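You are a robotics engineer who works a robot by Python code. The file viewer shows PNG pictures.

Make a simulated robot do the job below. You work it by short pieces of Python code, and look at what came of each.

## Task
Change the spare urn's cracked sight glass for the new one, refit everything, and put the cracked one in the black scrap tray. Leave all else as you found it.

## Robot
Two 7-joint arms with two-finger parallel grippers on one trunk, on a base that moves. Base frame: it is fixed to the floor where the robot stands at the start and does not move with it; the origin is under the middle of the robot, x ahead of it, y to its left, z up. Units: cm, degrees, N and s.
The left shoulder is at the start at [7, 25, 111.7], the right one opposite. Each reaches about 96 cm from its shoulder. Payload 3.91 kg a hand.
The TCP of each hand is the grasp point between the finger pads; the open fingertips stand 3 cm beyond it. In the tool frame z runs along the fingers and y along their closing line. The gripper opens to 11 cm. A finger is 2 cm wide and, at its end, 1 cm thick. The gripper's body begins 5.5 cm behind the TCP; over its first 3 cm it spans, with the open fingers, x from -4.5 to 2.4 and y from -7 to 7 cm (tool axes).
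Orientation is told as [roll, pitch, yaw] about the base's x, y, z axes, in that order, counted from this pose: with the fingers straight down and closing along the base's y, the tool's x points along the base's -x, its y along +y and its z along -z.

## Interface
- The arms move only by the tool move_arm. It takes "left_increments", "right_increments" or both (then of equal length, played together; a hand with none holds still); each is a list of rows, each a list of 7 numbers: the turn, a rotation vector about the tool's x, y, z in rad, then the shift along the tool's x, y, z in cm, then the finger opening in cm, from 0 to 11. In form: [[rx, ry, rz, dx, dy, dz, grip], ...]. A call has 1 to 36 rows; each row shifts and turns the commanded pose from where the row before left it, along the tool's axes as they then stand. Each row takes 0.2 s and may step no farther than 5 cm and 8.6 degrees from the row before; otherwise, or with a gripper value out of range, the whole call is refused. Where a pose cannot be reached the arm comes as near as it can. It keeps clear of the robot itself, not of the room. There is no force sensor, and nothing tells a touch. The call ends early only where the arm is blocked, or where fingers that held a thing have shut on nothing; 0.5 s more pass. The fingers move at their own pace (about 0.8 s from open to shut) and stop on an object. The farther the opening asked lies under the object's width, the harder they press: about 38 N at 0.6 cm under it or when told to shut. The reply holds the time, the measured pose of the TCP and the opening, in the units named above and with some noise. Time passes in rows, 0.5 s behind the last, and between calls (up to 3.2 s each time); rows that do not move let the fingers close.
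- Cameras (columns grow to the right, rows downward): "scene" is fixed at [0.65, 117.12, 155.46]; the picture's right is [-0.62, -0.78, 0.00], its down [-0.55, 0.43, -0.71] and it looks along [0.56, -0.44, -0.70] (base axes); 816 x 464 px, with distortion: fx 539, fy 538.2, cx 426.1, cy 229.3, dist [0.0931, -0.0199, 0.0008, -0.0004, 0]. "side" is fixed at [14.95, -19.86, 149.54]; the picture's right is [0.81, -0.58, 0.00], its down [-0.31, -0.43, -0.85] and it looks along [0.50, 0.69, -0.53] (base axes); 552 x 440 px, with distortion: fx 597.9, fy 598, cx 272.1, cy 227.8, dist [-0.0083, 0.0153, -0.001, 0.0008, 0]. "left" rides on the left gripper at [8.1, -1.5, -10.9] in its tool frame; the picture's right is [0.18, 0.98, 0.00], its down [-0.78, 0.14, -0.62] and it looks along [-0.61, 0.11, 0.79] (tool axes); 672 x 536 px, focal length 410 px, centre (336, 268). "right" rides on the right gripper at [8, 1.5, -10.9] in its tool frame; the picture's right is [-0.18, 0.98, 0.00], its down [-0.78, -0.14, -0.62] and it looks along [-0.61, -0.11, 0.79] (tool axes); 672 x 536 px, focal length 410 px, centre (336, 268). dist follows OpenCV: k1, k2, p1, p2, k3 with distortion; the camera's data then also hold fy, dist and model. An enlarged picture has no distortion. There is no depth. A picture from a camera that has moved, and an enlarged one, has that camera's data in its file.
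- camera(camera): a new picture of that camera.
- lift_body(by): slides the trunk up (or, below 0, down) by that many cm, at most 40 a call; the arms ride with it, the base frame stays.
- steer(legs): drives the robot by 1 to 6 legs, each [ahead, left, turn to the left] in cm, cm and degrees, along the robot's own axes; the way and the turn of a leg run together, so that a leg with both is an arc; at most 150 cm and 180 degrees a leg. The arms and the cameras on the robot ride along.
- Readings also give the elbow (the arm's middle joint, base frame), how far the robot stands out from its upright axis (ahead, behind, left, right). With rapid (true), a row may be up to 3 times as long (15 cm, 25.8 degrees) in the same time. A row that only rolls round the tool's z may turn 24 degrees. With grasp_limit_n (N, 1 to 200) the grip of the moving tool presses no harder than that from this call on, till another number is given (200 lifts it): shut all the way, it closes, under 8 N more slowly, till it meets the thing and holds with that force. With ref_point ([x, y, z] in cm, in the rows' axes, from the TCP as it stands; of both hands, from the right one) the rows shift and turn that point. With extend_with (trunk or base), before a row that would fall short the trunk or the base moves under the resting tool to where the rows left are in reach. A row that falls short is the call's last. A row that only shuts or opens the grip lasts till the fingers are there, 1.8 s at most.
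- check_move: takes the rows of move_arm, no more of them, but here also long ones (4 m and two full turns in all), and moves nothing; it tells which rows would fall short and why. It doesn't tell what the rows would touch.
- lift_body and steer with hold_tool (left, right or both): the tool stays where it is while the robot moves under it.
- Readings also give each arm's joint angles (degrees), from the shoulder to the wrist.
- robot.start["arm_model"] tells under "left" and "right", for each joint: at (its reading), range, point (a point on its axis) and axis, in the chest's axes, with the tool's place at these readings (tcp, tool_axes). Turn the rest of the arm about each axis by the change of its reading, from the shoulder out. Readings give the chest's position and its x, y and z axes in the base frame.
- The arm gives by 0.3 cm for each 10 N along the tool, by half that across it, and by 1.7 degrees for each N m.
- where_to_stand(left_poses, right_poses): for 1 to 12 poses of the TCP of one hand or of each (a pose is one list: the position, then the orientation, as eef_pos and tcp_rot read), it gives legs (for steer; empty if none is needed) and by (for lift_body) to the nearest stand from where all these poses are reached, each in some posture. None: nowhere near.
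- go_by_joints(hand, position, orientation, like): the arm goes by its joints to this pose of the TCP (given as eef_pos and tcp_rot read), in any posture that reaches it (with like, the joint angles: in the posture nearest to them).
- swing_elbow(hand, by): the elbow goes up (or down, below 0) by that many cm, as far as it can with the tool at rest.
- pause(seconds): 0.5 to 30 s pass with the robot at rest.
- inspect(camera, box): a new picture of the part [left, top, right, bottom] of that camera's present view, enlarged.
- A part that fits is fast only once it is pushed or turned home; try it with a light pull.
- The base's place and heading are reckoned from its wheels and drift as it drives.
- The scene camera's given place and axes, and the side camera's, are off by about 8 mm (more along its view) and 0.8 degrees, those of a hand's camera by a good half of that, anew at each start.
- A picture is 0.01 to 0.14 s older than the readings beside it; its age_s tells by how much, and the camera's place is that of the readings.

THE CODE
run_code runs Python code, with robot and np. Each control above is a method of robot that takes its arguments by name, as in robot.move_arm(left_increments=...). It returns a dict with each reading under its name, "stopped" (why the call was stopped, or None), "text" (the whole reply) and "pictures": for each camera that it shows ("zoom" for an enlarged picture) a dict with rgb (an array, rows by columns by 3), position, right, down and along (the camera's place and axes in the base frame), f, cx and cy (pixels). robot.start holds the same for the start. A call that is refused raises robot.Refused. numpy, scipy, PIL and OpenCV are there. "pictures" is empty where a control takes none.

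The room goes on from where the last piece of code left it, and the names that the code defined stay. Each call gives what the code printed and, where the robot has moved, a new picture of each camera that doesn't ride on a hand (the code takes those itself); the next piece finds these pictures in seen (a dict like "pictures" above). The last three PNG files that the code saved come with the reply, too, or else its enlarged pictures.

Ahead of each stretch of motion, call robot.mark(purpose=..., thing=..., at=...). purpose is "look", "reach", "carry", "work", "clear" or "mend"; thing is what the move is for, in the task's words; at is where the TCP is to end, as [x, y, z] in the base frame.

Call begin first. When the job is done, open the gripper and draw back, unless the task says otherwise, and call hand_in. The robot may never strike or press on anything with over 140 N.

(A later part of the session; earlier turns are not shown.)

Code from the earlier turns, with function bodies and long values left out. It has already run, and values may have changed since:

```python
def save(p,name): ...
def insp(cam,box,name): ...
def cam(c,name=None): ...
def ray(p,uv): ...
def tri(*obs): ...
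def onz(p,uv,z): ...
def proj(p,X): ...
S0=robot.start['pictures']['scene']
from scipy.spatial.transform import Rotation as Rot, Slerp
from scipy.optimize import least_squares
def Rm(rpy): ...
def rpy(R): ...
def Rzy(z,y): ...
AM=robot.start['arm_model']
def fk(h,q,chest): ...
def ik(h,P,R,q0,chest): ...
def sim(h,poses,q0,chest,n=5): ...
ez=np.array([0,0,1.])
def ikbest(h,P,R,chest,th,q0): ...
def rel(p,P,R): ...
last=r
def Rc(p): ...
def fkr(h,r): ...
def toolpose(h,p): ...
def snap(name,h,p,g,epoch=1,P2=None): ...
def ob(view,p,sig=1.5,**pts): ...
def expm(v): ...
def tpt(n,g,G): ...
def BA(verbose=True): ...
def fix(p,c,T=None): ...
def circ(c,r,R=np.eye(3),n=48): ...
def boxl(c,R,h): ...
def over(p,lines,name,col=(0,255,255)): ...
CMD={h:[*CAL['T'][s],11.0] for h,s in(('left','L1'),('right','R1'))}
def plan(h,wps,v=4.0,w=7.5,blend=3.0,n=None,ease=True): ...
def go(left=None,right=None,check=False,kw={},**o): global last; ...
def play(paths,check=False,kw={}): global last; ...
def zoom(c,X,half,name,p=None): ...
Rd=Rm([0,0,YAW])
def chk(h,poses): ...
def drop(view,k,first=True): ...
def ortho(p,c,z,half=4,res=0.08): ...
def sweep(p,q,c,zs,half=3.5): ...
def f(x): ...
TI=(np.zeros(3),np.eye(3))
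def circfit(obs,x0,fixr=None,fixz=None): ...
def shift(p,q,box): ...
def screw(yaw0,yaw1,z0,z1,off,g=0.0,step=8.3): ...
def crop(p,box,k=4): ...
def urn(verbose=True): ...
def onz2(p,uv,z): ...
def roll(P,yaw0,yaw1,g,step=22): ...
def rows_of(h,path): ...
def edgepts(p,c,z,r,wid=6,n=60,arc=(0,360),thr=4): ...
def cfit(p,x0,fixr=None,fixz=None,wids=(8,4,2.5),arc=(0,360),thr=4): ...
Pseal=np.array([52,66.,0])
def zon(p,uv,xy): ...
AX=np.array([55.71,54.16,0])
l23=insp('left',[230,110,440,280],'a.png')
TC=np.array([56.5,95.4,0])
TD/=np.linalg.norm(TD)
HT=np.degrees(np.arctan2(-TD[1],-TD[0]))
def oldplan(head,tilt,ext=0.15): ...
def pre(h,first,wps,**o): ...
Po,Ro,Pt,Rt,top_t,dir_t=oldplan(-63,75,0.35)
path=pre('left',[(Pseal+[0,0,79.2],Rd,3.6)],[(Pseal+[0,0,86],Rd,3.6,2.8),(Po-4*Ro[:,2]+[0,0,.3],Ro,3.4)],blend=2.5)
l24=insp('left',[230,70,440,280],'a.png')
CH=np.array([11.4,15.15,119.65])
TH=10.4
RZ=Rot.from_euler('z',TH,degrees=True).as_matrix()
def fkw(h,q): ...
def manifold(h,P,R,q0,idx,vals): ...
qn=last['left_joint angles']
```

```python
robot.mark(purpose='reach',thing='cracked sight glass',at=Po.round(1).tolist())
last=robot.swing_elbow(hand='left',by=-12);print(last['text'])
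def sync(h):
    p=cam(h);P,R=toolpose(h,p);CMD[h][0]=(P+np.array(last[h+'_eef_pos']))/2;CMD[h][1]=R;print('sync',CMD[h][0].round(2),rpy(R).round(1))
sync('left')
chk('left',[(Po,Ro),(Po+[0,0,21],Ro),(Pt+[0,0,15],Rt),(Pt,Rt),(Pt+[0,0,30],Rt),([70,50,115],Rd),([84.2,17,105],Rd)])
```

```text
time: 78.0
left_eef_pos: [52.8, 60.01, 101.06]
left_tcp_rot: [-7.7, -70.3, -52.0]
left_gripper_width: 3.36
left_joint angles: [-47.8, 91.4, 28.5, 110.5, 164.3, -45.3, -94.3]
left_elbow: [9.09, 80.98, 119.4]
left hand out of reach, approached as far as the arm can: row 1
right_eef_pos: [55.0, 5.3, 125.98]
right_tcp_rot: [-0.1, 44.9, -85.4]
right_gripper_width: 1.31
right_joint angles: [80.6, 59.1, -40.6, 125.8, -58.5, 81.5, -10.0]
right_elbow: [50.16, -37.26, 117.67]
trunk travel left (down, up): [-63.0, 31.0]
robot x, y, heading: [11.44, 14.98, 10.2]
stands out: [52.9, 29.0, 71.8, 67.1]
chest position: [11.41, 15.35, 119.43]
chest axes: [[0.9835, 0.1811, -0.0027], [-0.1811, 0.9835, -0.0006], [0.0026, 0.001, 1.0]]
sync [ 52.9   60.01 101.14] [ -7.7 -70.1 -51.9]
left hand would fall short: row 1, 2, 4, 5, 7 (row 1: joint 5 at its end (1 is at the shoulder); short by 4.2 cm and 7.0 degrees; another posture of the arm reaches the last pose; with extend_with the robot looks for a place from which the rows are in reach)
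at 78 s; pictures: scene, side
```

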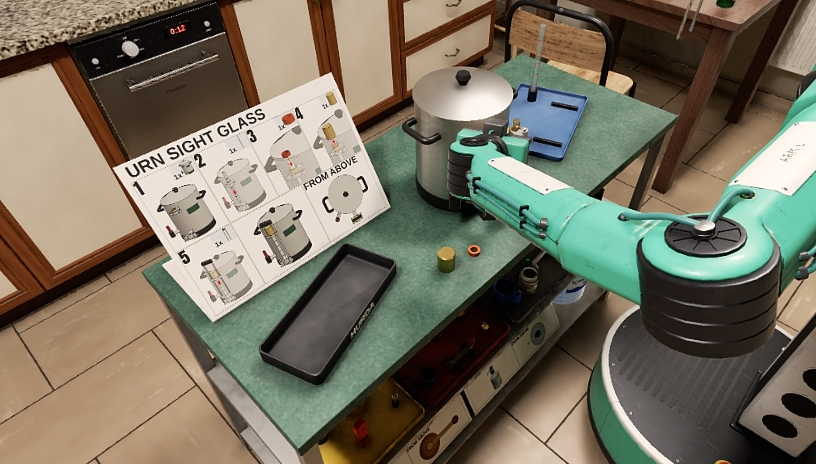

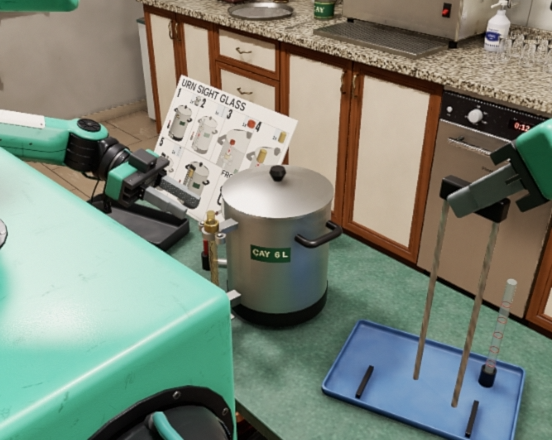

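```python
for head in(-50,-40,-30,-20):
  for tilt in(62,68,75):
    P,R,P2,R2,tt,dt=oldplan(head,tilt,.3)
    path=plan('left',[(P-2*R[:,2]+[0,0,.2],R,3.4)],blend=1.5,w=5)
    path+=[(np.array(a,float),b,3.4) for a,b in[(P,R),(P+[0,0,7],R),(P+[0,0,14],R),(P+[0,0,21],R),(P2+[0,0,15],R2),(P2,R2),(P2+[0,0,30],R2),([70,50,115],Rd),([84.2,17,105],Rd)]]
    print(head,tilt,len(path),robot.check_move(left_increments=rows_of('left',path))['text'][:170])
for head,tilt in((-40,68),(-30,70)):
    P,R,*_=oldplan(head,tilt,.3);print(head,tilt);manifold('left',P,R,qn,0,range(-60,120,20))
```

```text
-50 62 13 left hand would fall short: row 10, 11, 13 (row 10: joint 1, 2 at its end (1 is at the shoulder); short by 8.5 cm and 0.0 degrees; another posture of the arm reaches the 
-50 68 13 left hand would fall short: row 10, 11, 13 (row 10: joint 1, 2 at its end (1 is at the shoulder); short by 7.3 cm and 0.0 degrees; another posture of the arm reaches the 
-50 75 13 left hand would fall short: row 2 (row 2: joint 1, 5 at its end (1 is at the shoulder); short by 0.5 cm and 2.0 degrees; another posture of the arm reaches the last pose;
-40 62 15 left hand would fall short: row 12, 13, 15 (row 12: joint 1, 2 at its end (1 is at the shoulder); short by 8.5 cm and 0.0 degrees; another posture of the arm reaches the 
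-40 68 15 left hand would fall short: row 12, 13, 15 (row 12: joint 1, 2 at its end (1 is at the shoulder); short by 7.6 cm and 0.0 degrees; another posture of the arm reaches the 
-40 75 15 left hand would fall short: row 12, 13, 15 (row 12: joint 1, 2 at its end (1 is at the shoulder); short by 6.6 cm and 0.0 degrees; another posture of the arm reaches the 
-30 62 17 left hand would fall short: row 14, 15, 17 (row 14: joint 1, 2 at its end (1 is at the shoulder); short by 8.6 cm and 0.0 degrees; another posture of the arm reaches the 
-30 68 17 left hand would fall short: row 14, 15, 17 (row 14: joint 1, 2 at its end (1 is at the shoulder); short by 7.3 cm and 0.0 degrees; another posture of the arm reaches the 
-30 75 17 left hand would fall short: row 14, 15, 17 (row 14: joint 1, 2 at its end (1 is at the shoulder); short by 6.5 cm and 0.0 degrees; another posture of the arm reaches the 
-20 62 19 left hand would fall short: row 16, 17, 19 (row 16: joint 1, 2 at its end (1 is at the shoulder); short by 8.7 cm and 0.0 degrees; another posture of the arm reaches the 
-20 68 19 left hand would fall short: row 16, 17, 19 (row 16: joint 1, 2 at its end (1 is at the shoulder); short by 7.4 cm and 0.0 degrees; another posture of the arm reaches the 
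-20 75 19 every row is in reach
-40 68
[-60.  89.  40. 125. 141. -15. -68.] 0.0 margin 6.0 elbow [  8.  80. 119.]
[-40.  88.  20. 125. 138. -15. -65.] 0.0 margin 19.0 elbow [  7.  80. 118.]
[-20.  78.   7. 125. 115. -24. -46.] 0.0 margin 19.0 elbow [  6.  79. 112.]
[  0.  92. -22. 125. 151. -13. -77.] 0.0 margin 13.0 elbow [  8.  80. 120.]
[ 20.  91. -41. 125. 147. -14. -74.] 0.0 margin 17.0 elbow [  8.  80. 120.]
[ 40.  91. -61. 125. 146. -14. -72.] 0.0 margin 18.0 elbow [  8.  80. 119.]
[ 60.  91. -81. 125. 145. -14. -71.] 0.0 margin 19.0 elbow [  8.  80. 119.]
[  80.   91. -101.  125.  144.  -14.  -70.] 0.0 margin 19.0 elbow [  8.  80. 119.]
[ 100.   91. -120.  125.  143.  -14.  -70.] 0.0 margin 19.0 elbow [  8.  80. 119.]
-30 70
[-60.  87.  38. 131.  71.  -4.   3.] 0.0 margin 6.0 elbow [  6.  80. 118.]
[-40.  85.  19. 131.  78.  -7.  -5.] 0.0 margin 13.0 elbow [  6.  80. 116.]
[-20. 103. -11. 131. -82. -12. 162.] 0.0 margin 10.0 elbow [ 11.  80. 127.]
[ -0.  94. -26. 131. -60.  -3. 137.] 0.0 margin 13.0 elbow [  8.  80. 122.]
[ 20.  92. -45. 131. -12.  -1.  88.] 0.0 margin 13.0 elbow [  7.  80. 121.]
[ 40.  92. -64. 131.  27.  -1.  48.] 0.0 margin 13.0 elbow [  7.  80. 120.]
[ 60.  92. -84. 131.  46.  -2.  30.] 0.0 margin 13.0 elbow [  7.  80. 120.]
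[  80.   92. -103.  131.   56.   -2.   19.] 0.0 margin 13.0 elbow [  7.  80. 119.]
[ 100.   92. -123.  131.   64.   -3.   11.] 0.0 margin 13.0 elbow [  7.  80. 119.]
at 78 s; pictures: scene, side
```

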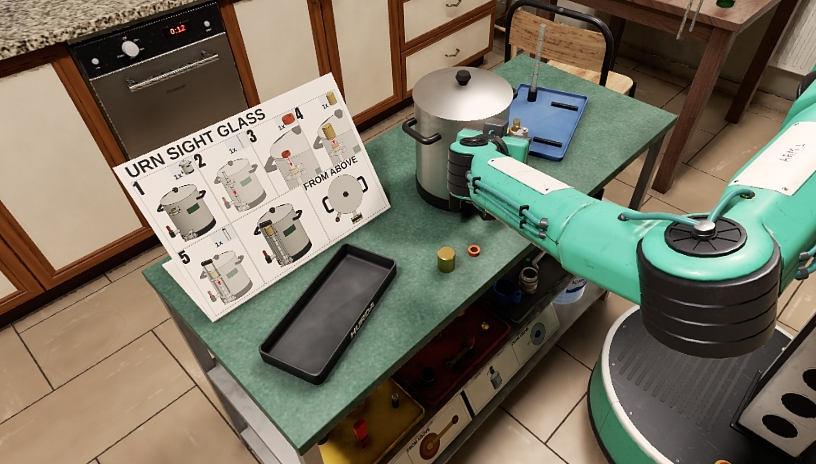

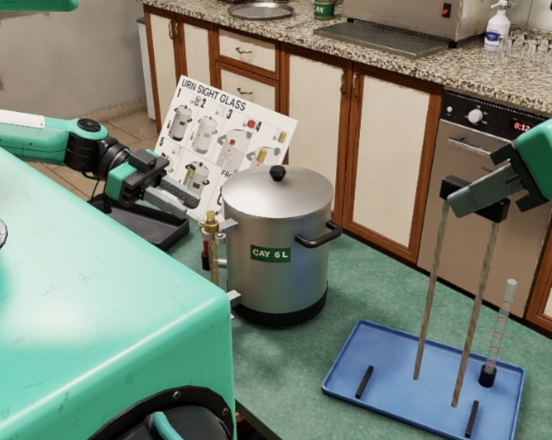

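```python
def solve(h,P,R,q0,q1):
    def f(x):
        p,r,_=fkw(h,x);return np.r_[p-P,30*Rot.from_matrix(r@R.T).as_rotvec(),x[0]-q1]
    return least_squares(f,q0).x
for head,tilt in((-57,70),(-52,70),(-48,70)):
    P,R,*_=oldplan(head,tilt,.3);Pp=P-3.5*R[:,2]+[0,0,.0]
    qs=[solve('left',X,R,[70,88,-90,115,155,-35,-85],70) for X in(Pp,P,P+[0,0,20])];print(head,tilt,[q.round(0).tolist() for q in qs])
    print([ (lambda t:(t[0]+3*t[1][:,2]).round(1).tolist())(fkw('left',np.array(qn)+s*(qs[0]-np.array(qn)))) for s in np.linspace(0,1,7)])
```

```text
-57 70 [[70.0, 90.0, -88.0, 114.0, 161.0, -40.0, -92.0], [70.0, 86.0, -89.0, 115.0, 159.0, -36.0, -91.0], [70.0, 88.0, -57.0, 117.0, 145.0, -49.0, -53.0]]
[[54.3, 57.5, 100.5], [54.2, 57.6, 100.6], [54.1, 57.5, 100.6], [54.1, 57.4, 100.7], [54.1, 57.2, 100.8], [54.2, 56.8, 100.9], [54.3, 56.4, 100.9]]
-52 70 [[70.0, 92.0, -89.0, 118.0, 161.0, -34.0, -91.0], [70.0, 88.0, -90.0, 118.0, 159.0, -29.0, -89.0], [70.0, 90.0, -57.0, 120.0, 142.0, -44.0, -48.0]]
[[54.3, 57.5, 100.5], [54.3, 57.3, 100.6], [54.3, 57.1, 100.7], [54.2, 57.0, 100.7], [54.1, 56.9, 100.8], [54.1, 56.6, 100.9], [54.1, 56.2, 100.9]]
-48 70 [[70.0, 94.0, -90.0, 121.0, 161.0, -29.0, -90.0], [70.0, 89.0, -91.0, 120.0, 159.0, -24.0, -88.0], [70.0, 91.0, -58.0, 122.0, 138.0, -40.0, -43.0]]
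[[54.3, 57.5, 100.5], [54.4, 57.0, 100.5], [54.4, 56.8, 100.6], [54.3, 56.7, 100.7], [54.1, 56.7, 100.8], [54.0, 56.5, 100.9], [53.9, 56.1, 100.9]]
at 78 s; pictures: none, as the robot has not moved
```

```python
Po,Ro,Pt,Rt,top_t,dir_t=oldplan(-57,67,0.3);Pp=Po-3.5*Ro[:,2]
ql=solve('left',Pp,Ro,[60,88,-80,115,155,-35,-85],60);print(ql.round(1))
robot.mark(purpose='reach',thing='cracked sight glass',at=Po.round(1).tolist())
try:
    last=robot.go_by_joints(hand='left',position=Pp.round(3).tolist(),orientation=rpy(Ro).round(3).tolist(),like=ql.round(1).tolist());print(last['text'])
    CMD['left'][0]=Pp.copy();CMD['left'][1]=Ro
except robot.Refused as e: print('refused',e)
l25=insp('left',[230,70,440,280],'a.png');print(Pp,toolpose('left',l25)[0]-CMD['left'][0])
d25=insp('side',[172,175,262,248],'b.png')
chk('left',[(Po,Ro),(Po+[0,0,21],Ro),(Pt+[0,0,15],Rt),(Pt,Rt),(Pt+[0,0,30],Rt),([70,50,115],Rd),([84.2,17,105],Rd)])
```

```text
[ 60.   90.4 -76.1 115.  154.9 -40.4 -85.6]
time: 82.7
left_eef_pos: [52.73, 58.61, 102.25]
left_tcp_rot: [-0.3, -67.4, -56.8]
left_gripper_width: 3.36
left_joint angles: [-67.2, 89.5, 51.4, 115.1, 154.6, -40.5, -85.5]
left_elbow: [7.77, 80.89, 119.17]
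right_eef_pos: [55.0, 5.3, 125.99]
right_tcp_rot: [0.0, 44.9, -85.4]
right_gripper_width: 1.31
right_joint angles: [80.1, 59.2, -40.5, 126.0, -58.7, 81.2, -10.2]
right_elbow: [49.7, -37.52, 117.51]
trunk travel left (down, up): [-63.0, 31.0]
robot x, y, heading: [11.44, 14.98, 10.2]
stands out: [52.4, 29.0, 72.0, 67.1]
chest position: [11.41, 15.26, 119.69]
chest axes: [[0.9835, 0.1811, -0.0027], [-0.1811, 0.9835, -0.0005], [0.0025, 0.001, 1.0]]
[ 52.82747045  58.59870627 102.26025719] [0.0225937  0.00482027 0.1557994 ]
every row is in reach
at 83 s; pictures: scene, side, a.png, b.png
```

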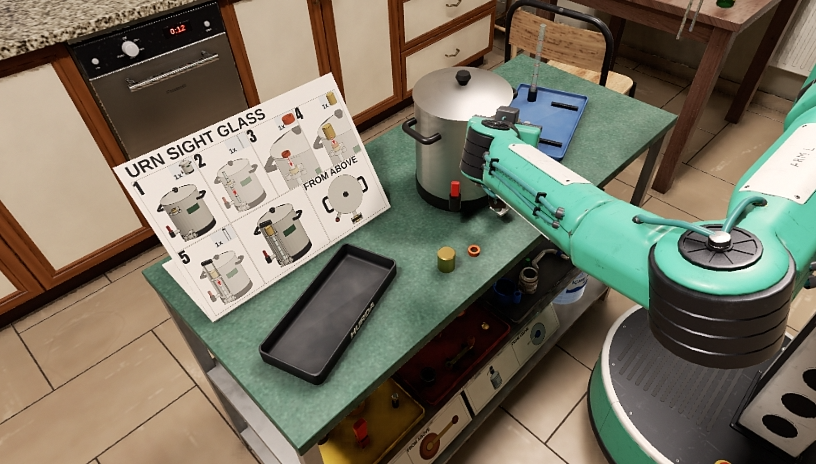

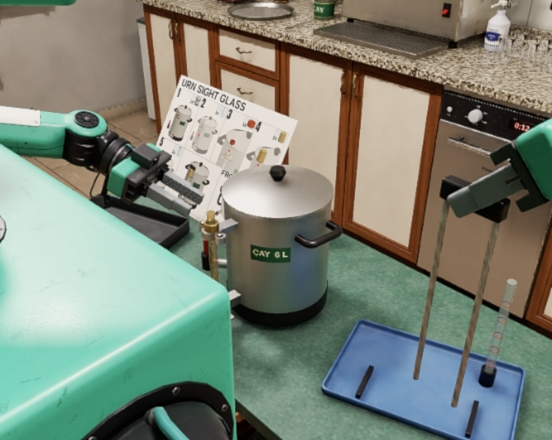

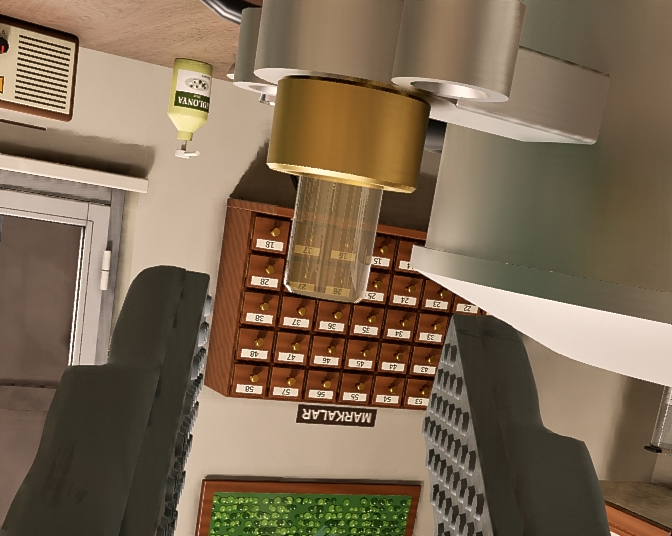

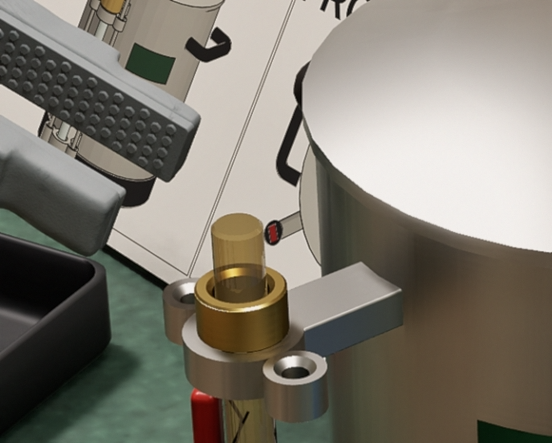

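```python
appr=plan('left',[(Po,Ro,3.0)],v=1.0,blend=1.5)
lift=pre('left',appr,[(Po+[0,0,2.5],Ro,3,.8),(Po+[0,0,21],Ro,3,2.2)],blend=1.5)
tail=[(np.array(a,float),b,3) for a,b in[(Pt+[0,0,15],Rt),(Pt,Rt),(Pt+[0,0,30],Rt),([70,50,115],Rd),([84.2,17,105],Rd)]]
print(len(appr),len(lift),robot.check_move(left_increments=rows_of('left',lift+tail))['text'])
manifold('left',Po,Ro,last['left_joint angles'],0,[-66,-55,-45])
```

```text
5 19 left hand would fall short: row 21, 22, 24 (row 21: joint 1, 2 at its end (1 is at the shoulder); short by 7.5 cm and 0.0 degrees; another posture of the arm reaches the last pose; with extend_with the robot looks for a place from which the rows are in reach)
[-66.  95.  46. 116. 159. -34. -90.] 0.0 margin 0.0 elbow [ 11.  81. 121.]
[-55.  96.  34. 116. 163. -34. -93.] 0.0 margin 1.0 elbow [ 12.  81. 122.]
[-45.  99.  22. 116. 169. -33. -98.] 0.0 margin -5.0 elbow [ 12.  81. 123.]
at 83 s; pictures: scene, side
```

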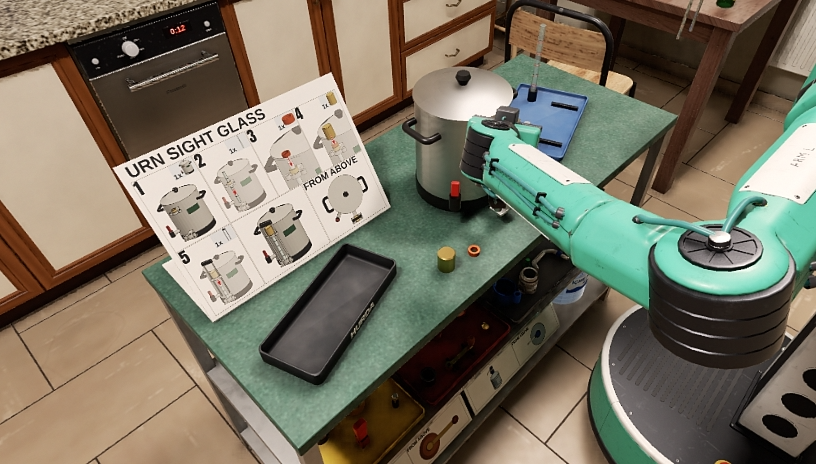

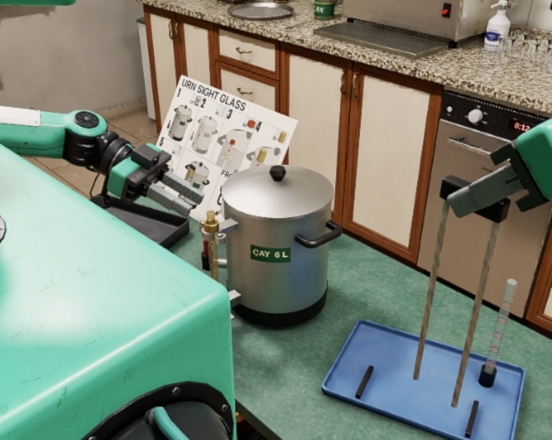

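```python
last=robot.swing_elbow(hand='left',by=-12);print(last['text'])
print(robot.check_move(left_increments=rows_of('left',lift+tail))['text'])
```

```text
time: 85.7
left_eef_pos: [52.73, 58.62, 102.26]
left_tcp_rot: [-0.3, -67.2, -56.7]
left_gripper_width: 3.36
left_joint angles: [-67.2, 89.5, 51.4, 115.1, 154.5, -40.6, -85.4]
left_elbow: [7.77, 80.89, 119.17]
right_eef_pos: [55.0, 5.3, 125.99]
right_tcp_rot: [0.0, 44.9, -85.4]
right_gripper_width: 1.31
right_joint angles: [80.2, 59.2, -40.5, 126.0, -58.7, 81.3, -10.2]
right_elbow: [49.7, -37.52, 117.51]
trunk travel left (down, up): [-63.3, 30.7]
robot x, y, heading: [11.44, 14.98, 10.2]
stands out: [52.4, 29.0, 72.0, 67.1]
chest position: [11.41, 15.26, 119.66]
chest axes: [[0.9835, 0.1811, -0.0027], [-0.1811, 0.9835, -0.0005], [0.0025, 0.001, 1.0]]
left hand would fall short: row 21, 22, 24 (row 21: joint 1, 2 at its end (1 is at the shoulder); short by 7.5 cm and 0.0 degrees; another posture of the arm reaches the last pose; with extend_with the robot looks for a place from which the rows are in reach)
at 86 s; pictures: scene, side
```

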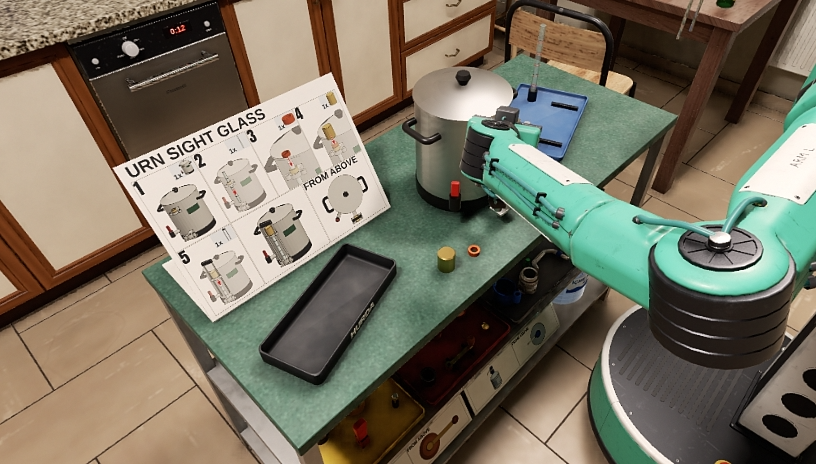

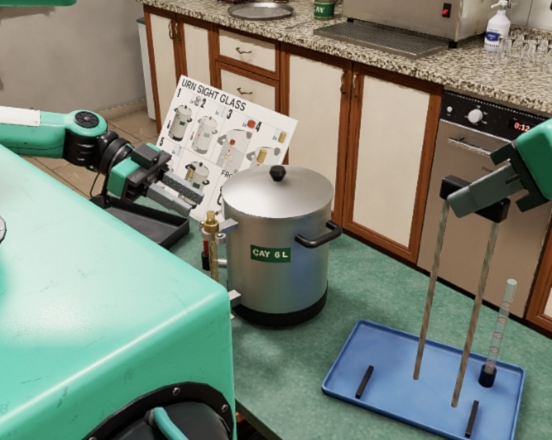

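```python
Po,Ro,Pt,Rt,top_t,dir_t=oldplan(-52,67,0.3)
appr=plan('left',[(Po,Ro,3.0)],v=1.0,blend=1.5)
lift=pre('left',appr,[(Po+[0,0,2.5],Ro,3,.8),(Po+[0,0,21],Ro,3,2.2)],blend=1.5)
t=robot.check_move(left_increments=rows_of('left',lift))['text'];print(t)
if t.startswith('every'):
    play({'left':appr})
    l26=insp('left',[230,70,440,280],'a.png');print(toolpose('left',l26)[0]-CMD['left'][0])
    d26=insp('side',[172,175,262,248],'b.png')
    def pads(P,R,g): return [np.array([P+R@np.array([x,s*(g/2+.07),z]) for x,z in((1,-1),(1,3),(-1,3),(-1,-1))]) for s in(-1,1)]
    over(fix(d26,'side'),pads(Po,Ro,3.0),'b.png')
    over(fix(l26,'left',(Po,Ro)),[circ(AX+[0,0,100.4],.7),circ(AX+[0,0,98.55],1.25)],'a.png')
```

```text
every row is in reach
rows 6 t 87.3 stopped None chest z 119.84
left cmd [ 54.44  55.79 100.89] meas-cmd [0.   0.09 0.04] drot [ 0.04  0.28 -0.06] grip 3.04 q [-61.7, 93.4, 41.9, 118.5, 156.4, -28.6, -85.5]
[ 0.16285696 -0.05379773  0.10301738]
at 87 s; pictures: scene, side, b.png, a.png
```

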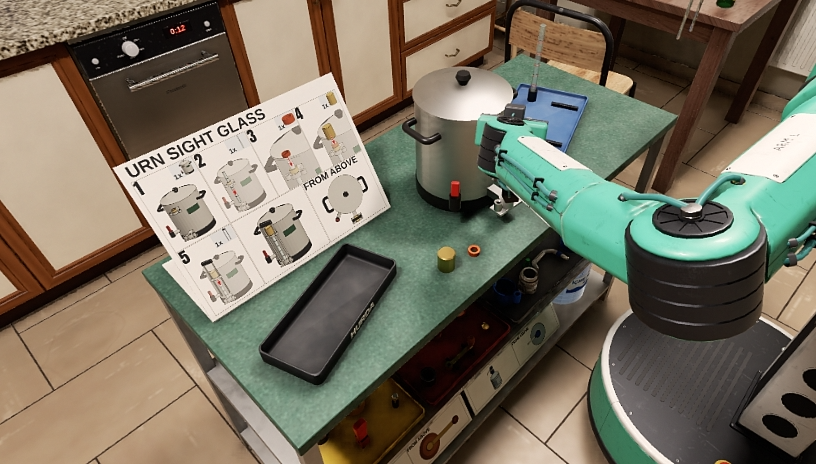

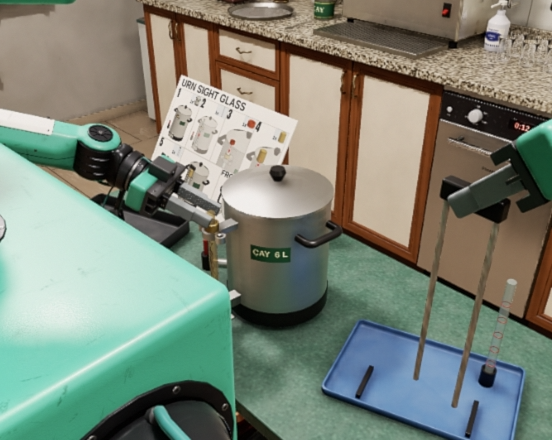

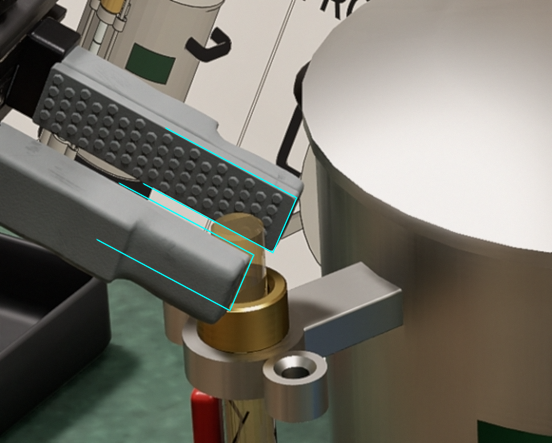

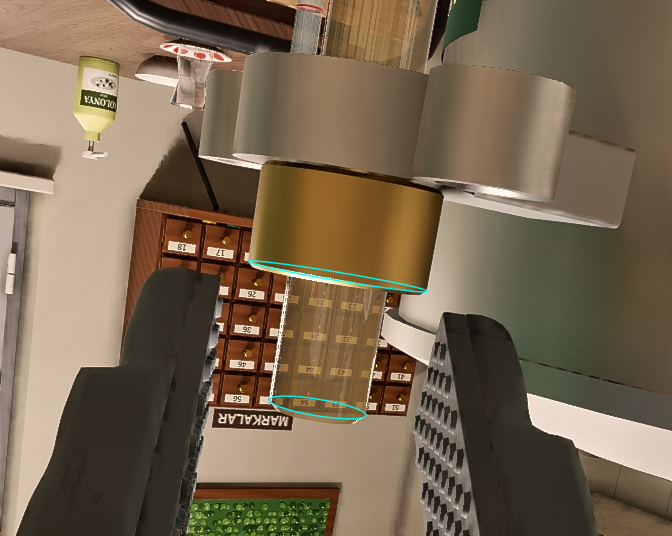

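```python
robot.mark(purpose='work',thing='cracked sight glass',at=(Po+[0,0,21]).round(1).tolist())
play({'left':pre('left',[(Po,Ro,0)],[(Po+[0,0,3],Ro,0,.7)],blend=1.5)},kw=dict(grasp_limit_n=14))
l27=insp('left',[230,70,440,280],'a.png');print(toolpose('left',l27)[0]-CMD['left'][0])
d27=insp('side',[172,175,262,248],'b.png');s27=insp('scene',[470,150,546,226],'c.png')
```

```text
rows 7 t 90.2 stopped None chest z 119.85
left cmd [ 54.44  55.79 103.89] meas-cmd [ 0.14 -0.06 -0.02] drot [-0.1   0.12  0.23] grip 1.28 q [-57.3, 91.5, 42.9, 119.9, 149.9, -30.6, -76.0]
[ 0.12116195 -0.02471054  0.26993939]
at 90 s; pictures: scene, side, a.png, b.png, c.png
```

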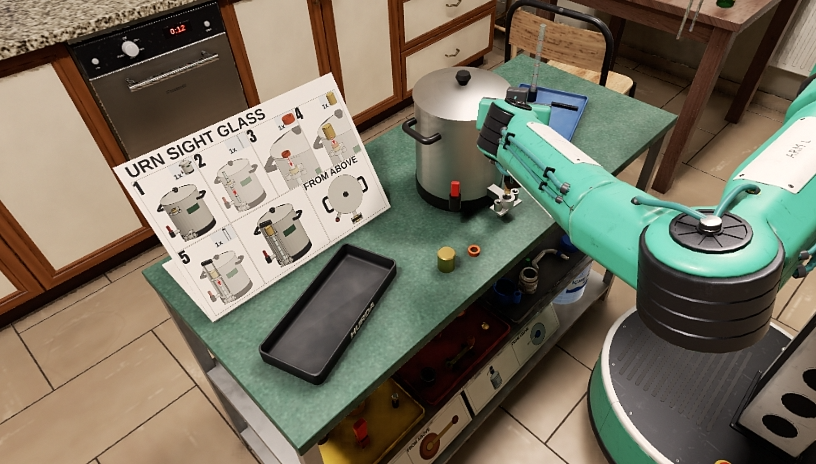

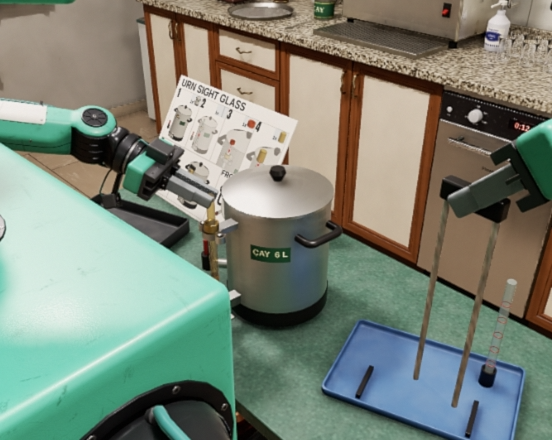

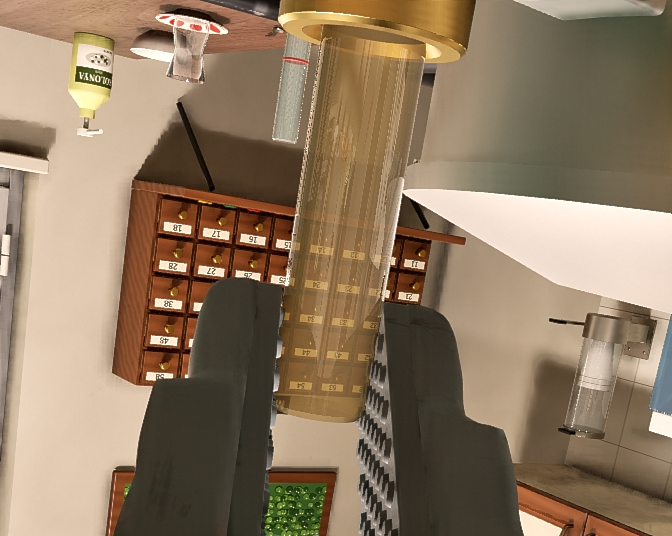

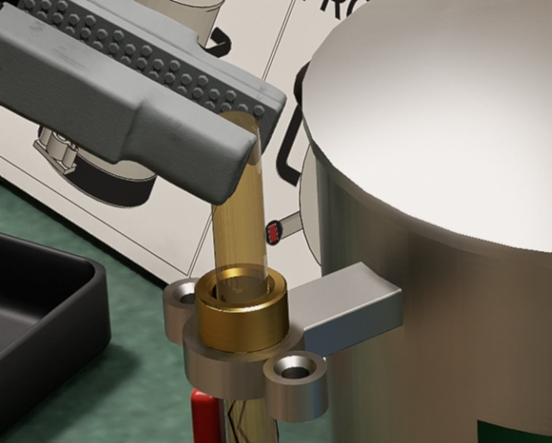

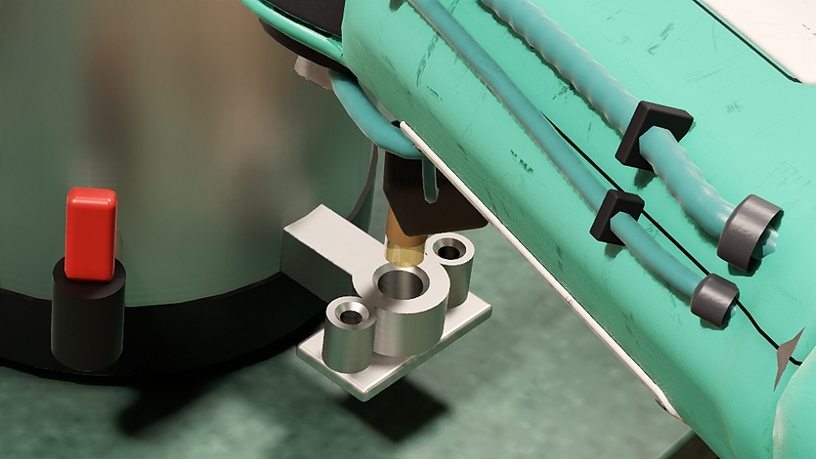

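```python
SF=fix(S0,'scene');print('card',onz(SF,(215,321),76),onz(SF,(390,207),76),'handle',onz(SF,(405,126),95),onz(SF,(425,141),95))
Pup=Po+[0,0,21]
cands={}
for vx,vy,vz,head,tilt in[(50,66,120,-52,67),(47,64,120,-52,67),(44,64,118,-52,67),(47,66,112,-45,67),(44,66,108,-45,67),(48,64,118,-30,67),(44,64,112,-30,67),(42,68,105,-50,70),(40,62,118,-52,67)]:
    p=plan('left',[(Pup,Ro,0,2.4),([vx,vy,vz],Rm([0,-tilt,head]),0),(Pt+[0,0,7],Rt,0)],blend=2,w=8)
    tl=[(Pt,Rt,0)]
    cands[(vx,vy,vz,head,tilt)]=p
    print((vx,vy,vz,head,tilt),len(p),robot.check_move(left_increments=rows_of('left',p+tl))['text'][:150])
```

```text
card [ 68.49 112.78  76.  ] [73.56 71.32 76.  ] handle [73.44 66.42 95.  ] [67.08 66.38 95.  ]
(50, 66, 120, -52, 67) 24 left hand would fall short: row 24, 25 (row 24: joint 1, 2 at its end (1 is at the shoulder); short by 0.7 cm and 2.0 degrees; another posture of the 
(47, 64, 120, -52, 67) 24 left hand would fall short: row 24, 25 (row 24: joint 1, 2 at its end (1 is at the shoulder); short by 0.7 cm and 2.0 degrees; another posture of the 
(44, 64, 118, -52, 67) 25 left hand would fall short: row 25, 26 (row 25: joint 1, 2 at its end (1 is at the shoulder); short by 0.7 cm and 1.0 degrees; another posture of the 
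(47, 66, 112, -45, 67) 25 left hand would fall short: row 25, 26 (row 25: joint 1, 2 at its end (1 is at the shoulder); short by 0.7 cm and 2.0 degrees; another posture of the 
(44, 66, 108, -45, 67) 26 left hand would fall short: row 26, 27 (row 26: joint 1, 2 at its end (1 is at the shoulder); short by 0.6 cm and 2.0 degrees; another posture of the 
(48, 64, 118, -30, 67) 25 left hand would fall short: row 25, 26 (row 25: joint 1, 2 at its end (1 is at the shoulder); short by 0.7 cm and 2.0 degrees; another posture of the 
(44, 64, 112, -30, 67) 26 left hand would fall short: row 26, 27 (row 26: joint 1, 2 at its end (1 is at the shoulder); short by 0.6 cm and 2.0 degrees; another posture of the 
(42, 68, 105, -50, 70) 28 every row is in reach
(40, 62, 118, -52, 67) 25 left hand would fall short: row 25, 26 (row 25: joint 1, 2 at its end (1 is at the shoulder); short by 0.7 cm and 1.0 degrees; another posture of the
at 90 s; pictures: scene, side
```

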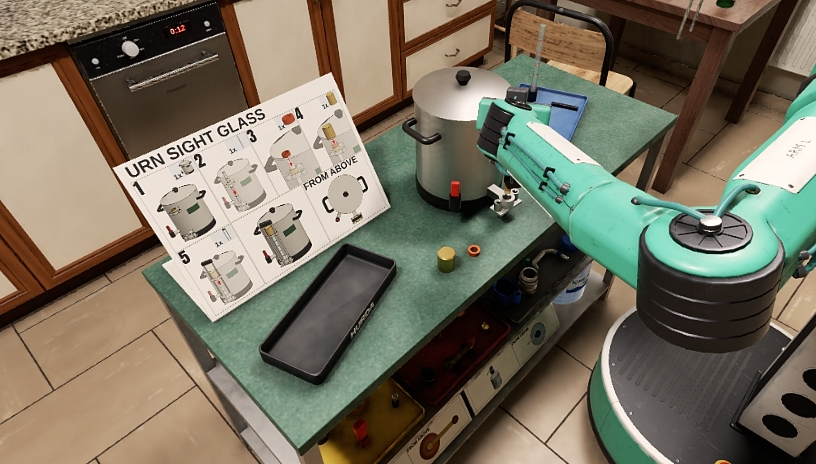

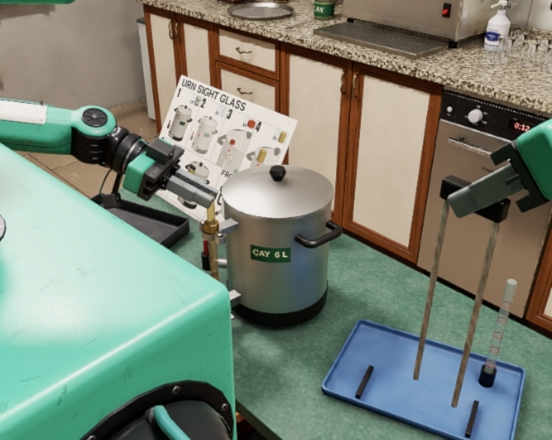

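```python
Rv=Rm([0,-70,-50]);Pv=np.array([42,68,106.])
p=plan('left',[(Pup,Ro,0,2.2),(Pup+[-3,3,.3],Ro,0,3),(Pv,Rv,0)],blend=2,w=8)
print([ (P+R@(top_t+20.4*dir_t)-AX).round(1).tolist() for P,R,g in p[5:14]])
robot.mark(purpose='carry',thing='cracked sight glass',at=Pt.round(1).tolist())
play({'left':p})
l28=cam('left','a.png');print(last['left_elbow']);urn()
p2=plan('left',[(Pt+[0,0,8],Rt,0),(Pt+[0,0,3],Rt,0,2)],blend=2,w=8)
print(robot.check_move(left_increments=rows_of('left',p2+[(Pt,Rt,0)]+[(np.array(a,float),b,3) for a,b in[(Pt+[0,0,30],Rt),([70,50,115],Rd),([84.2,17,105],Rd)]]))['text'])
d28=insp('side',[172,175,262,248],'b.png')
```

```text
[[0.0, 0.0, 93.9], [-0.0, 0.0, 96.0], [-0.0, 0.0, 98.2], [-0.3, 0.3, 100.1], [-1.6, 1.6, 101.0], [-3.4, 3.4, 100.0], [-5.1, 5.1, 97.4], [-6.8, 6.6, 94.3], [-8.4, 8.2, 91.3]]
rows 17 t 94.1 stopped None chest z 119.9
left cmd [ 42.  68. 106.] meas-cmd [-0.17  0.1  -0.26] drot [-0.04  0.05  0.01] grip 1.29 q [-39.1, 56.8, 50.5, 115.3, 130.9, -70.6, -64.3]
[-4.29, 72.48, 103.18]
urn shift [0.389 4.255 0.   ] 0.46
every row is in reach
at 94 s; pictures: scene, side, a.png, t1.png, b.png
```

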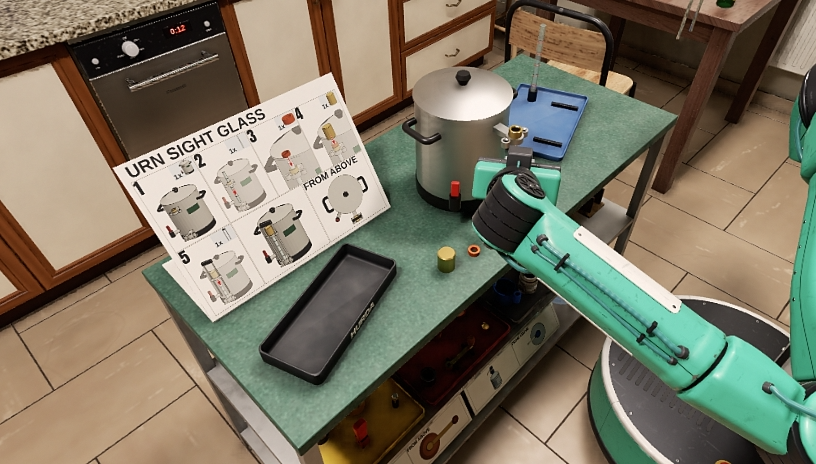

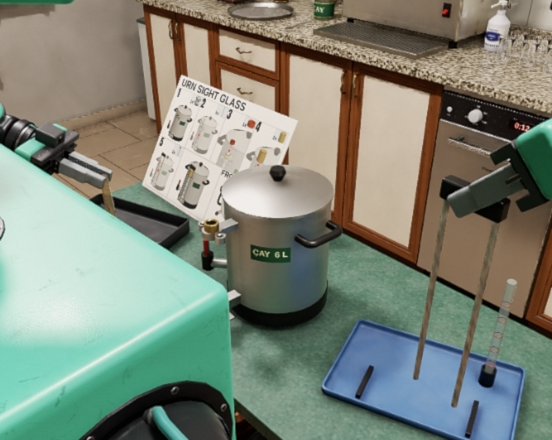

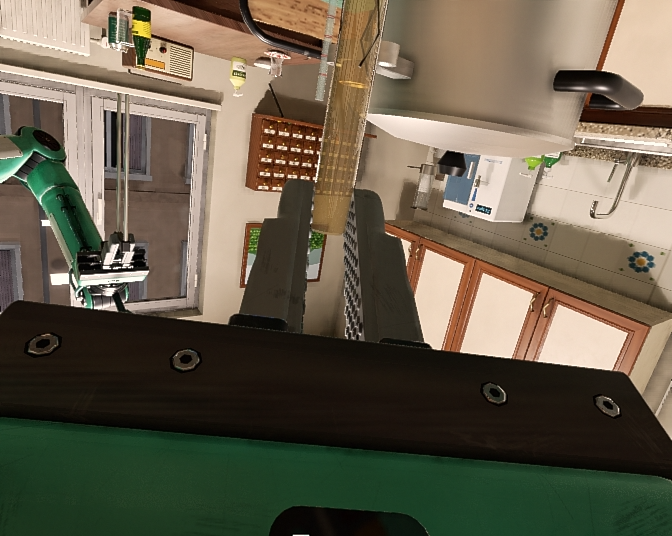

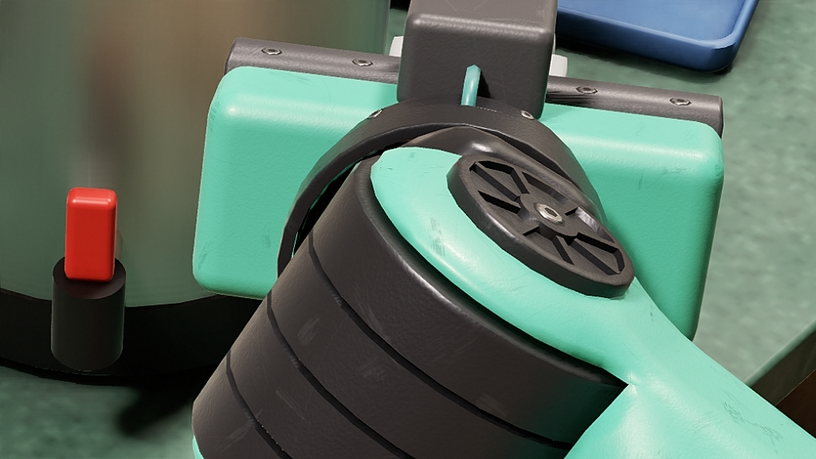

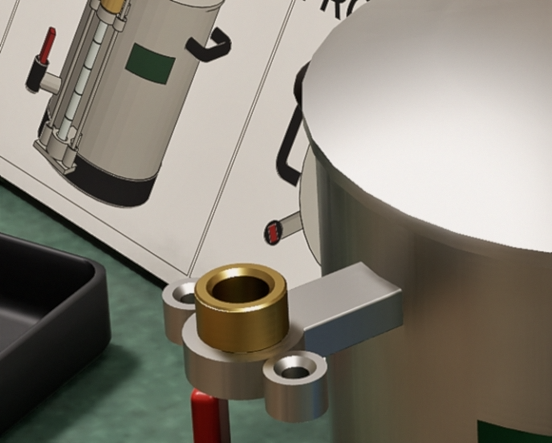

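```python
Rmid=Slerp([0,1],Rot.from_matrix([Rv,Rt]))(0.7).as_matrix()
p2=plan('left',[([54.5,81,99],Rmid,0),(Pt+[0,0,7],Rt,0),(Pt+[0,0,4],Rt,0,2)],blend=2,w=8)
print([ (P+R@(top_t+20.4*dir_t)).round(0).tolist() for P,R,g in p2])
t=robot.check_move(left_increments=rows_of('left',p2+[(Pt,Rt,0)]))['text'];print(t)
if t.startswith('every'):
    play({'left':p2});print(last['left_elbow'])
    l29=cam('left','a.png');s29=insp('scene',[245,230,415,395],'b.png')
    P,R,_=CMD['left'];a0=P+R@top_t;a1=P+R@(top_t+20.4*dir_t)
    over(fix(s29,'scene'),[np.array([a0,a1]),np.array([a0,a1])-[0,0,4]],'b.png')
```

```text
[[44.0, 67.0, 85.0], [44.0, 69.0, 84.0], [44.0, 73.0, 84.0], [44.0, 77.0, 83.0], [44.0, 81.0, 83.0], [44.0, 85.0, 84.0], [45.0, 88.0, 84.0], [45.0, 92.0, 85.0], [46.0, 95.0, 86.0], [47.0, 98.0, 87.0], [48.0, 100.0, 86.0], [49.0, 102.0, 85.0], [51.0, 104.0, 84.0], [52.0, 105.0, 83.0], [52.0, 105.0, 82.0], [52.0, 105.0, 81.0]]
every row is in reach
rows 16 t 98.7 stopped None chest z 119.9
left cmd [61.18 86.01 83.27] meas-cmd [0.   0.14 0.01] drot [-0.21  0.2   0.05] grip 1.28 q [45.9, 51.2, -42.8, 67.6, 40.9, -97.2, -69.6]
[27.56, 74.31, 102.86]
at 99 s; pictures: scene, side, a.png, b.png
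```

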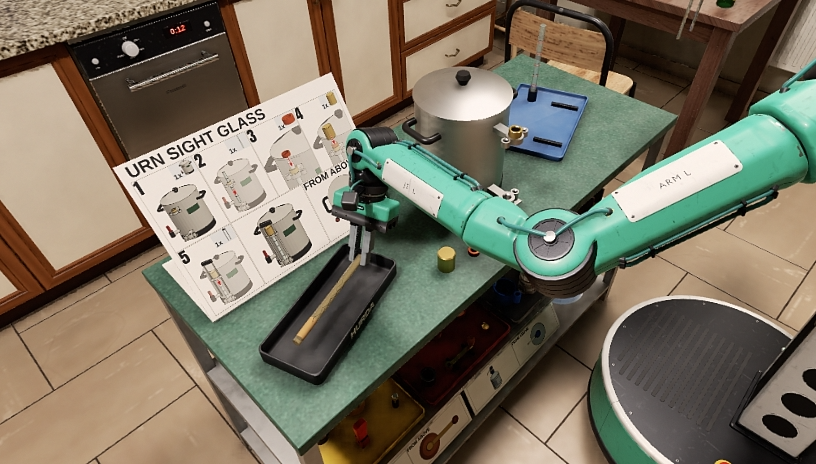

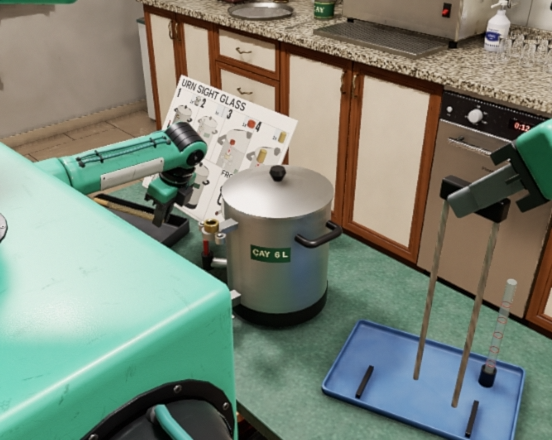

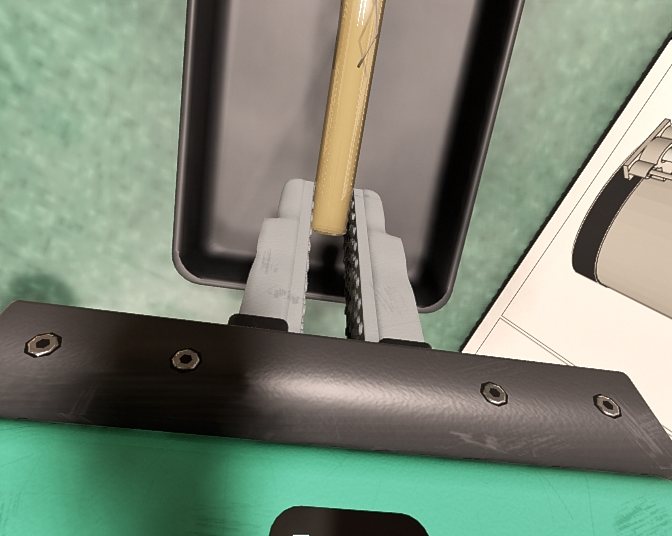

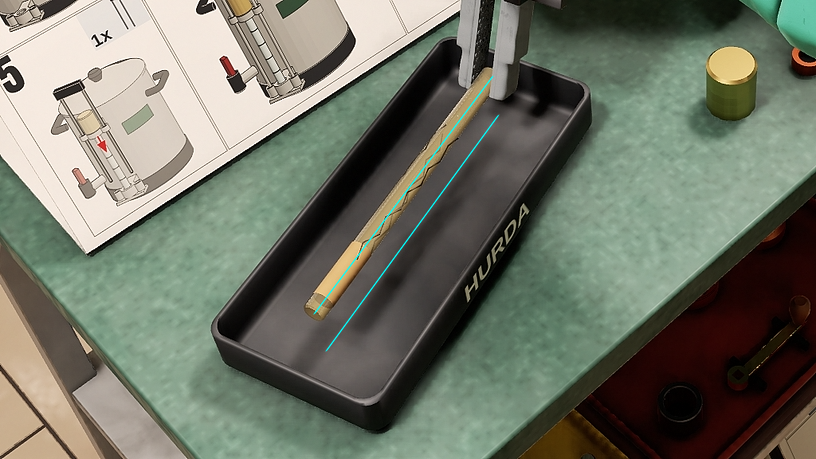

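```python
Rt2=Rm([0,23-1.3,HT]);Pt2=TC-TD*9.8+[0,0,77.6]-Rt2@top_t
go(left=[(Pt2,Rt2,0)],v=1.1,blend=1.5)
robot.mark(purpose='clear',thing='cracked sight glass',at=(Pt2+[0,0,8]).round(1).tolist())
play({'left':[(Pt2,Rt2,3.0)]})
NG=np.array([84.17,17.04,0])
Rq=lambda s:Slerp([0,1],Rot.from_matrix([Rt2,Rd]))(s).as_matrix()
p=plan('left',[(Pt2+[0,0,6],Rt2,3,3),([59,82,100],Rq(.3),3.2),([61,68,111],Rq(.65),3.5),([80,25,110],Rd,3.5),(NG+[0,0,106],Rd,3.5,3.5),(NG+[0,0,101.5],Rd,3.5,2)],v=4.5,blend=2.5)
t=robot.check_move(left_increments=rows_of('left',p+[(NG+[0,0,98],Rd,3)]))['text'];print(len(p),t)
s30=insp('scene',[245,230,415,395],'b.png')
if t.startswith('every'):
    robot.mark(purpose='reach',thing='new sight glass',at=(NG+[0,0,98.1]).tolist())
    play({'left':p});print(last['left_elbow'])
    l31=insp('left',[220,30,450,270],'a.png');print(toolpose('left',l31)[0]-CMD['left'][0])
    s30=insp('scene',[245,230,415,395],'b.png');s31=zoom('scene',NG+[0,0,98],7,'c.png')
```

```text
rows 5 t 100.1 stopped None chest z 119.9
left cmd [61.07 86.23 79.68] meas-cmd [-0.04 -0.06  0.06] drot [ 0.22  0.01 -0.  ] grip 1.28 q [43.8, 49.8, -42.7, 64.6, 40.8, -92.8, -69.8]
rows 1 t 100.7 stopped None chest z 119.9
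left cmd [61.07 86.23 79.68] meas-cmd [-0.08 -0.03  0.03] drot [0.18 0.09 0.03] grip 2.98 q [43.8, 49.9, -42.7, 64.5, 40.9, -92.8, -69.8]
28 every row is in reach
rows 28 t 107.6 stopped None chest z 119.79
left cmd [ 84.17  17.04 101.5 ] meas-cmd [-0.06  0.01  0.13] drot [ 0.18  0.22 -0.1 ] grip 3.59 q [90.3, -10.8, -88.2, 38.4, 88.7, -91.3, 43.4]
[53.53, 38.71, 120.15]
[-0.05907668 -0.0906848   0.14269839]
at 108 s; pictures: scene, side, a.png, b.png, c.png
```

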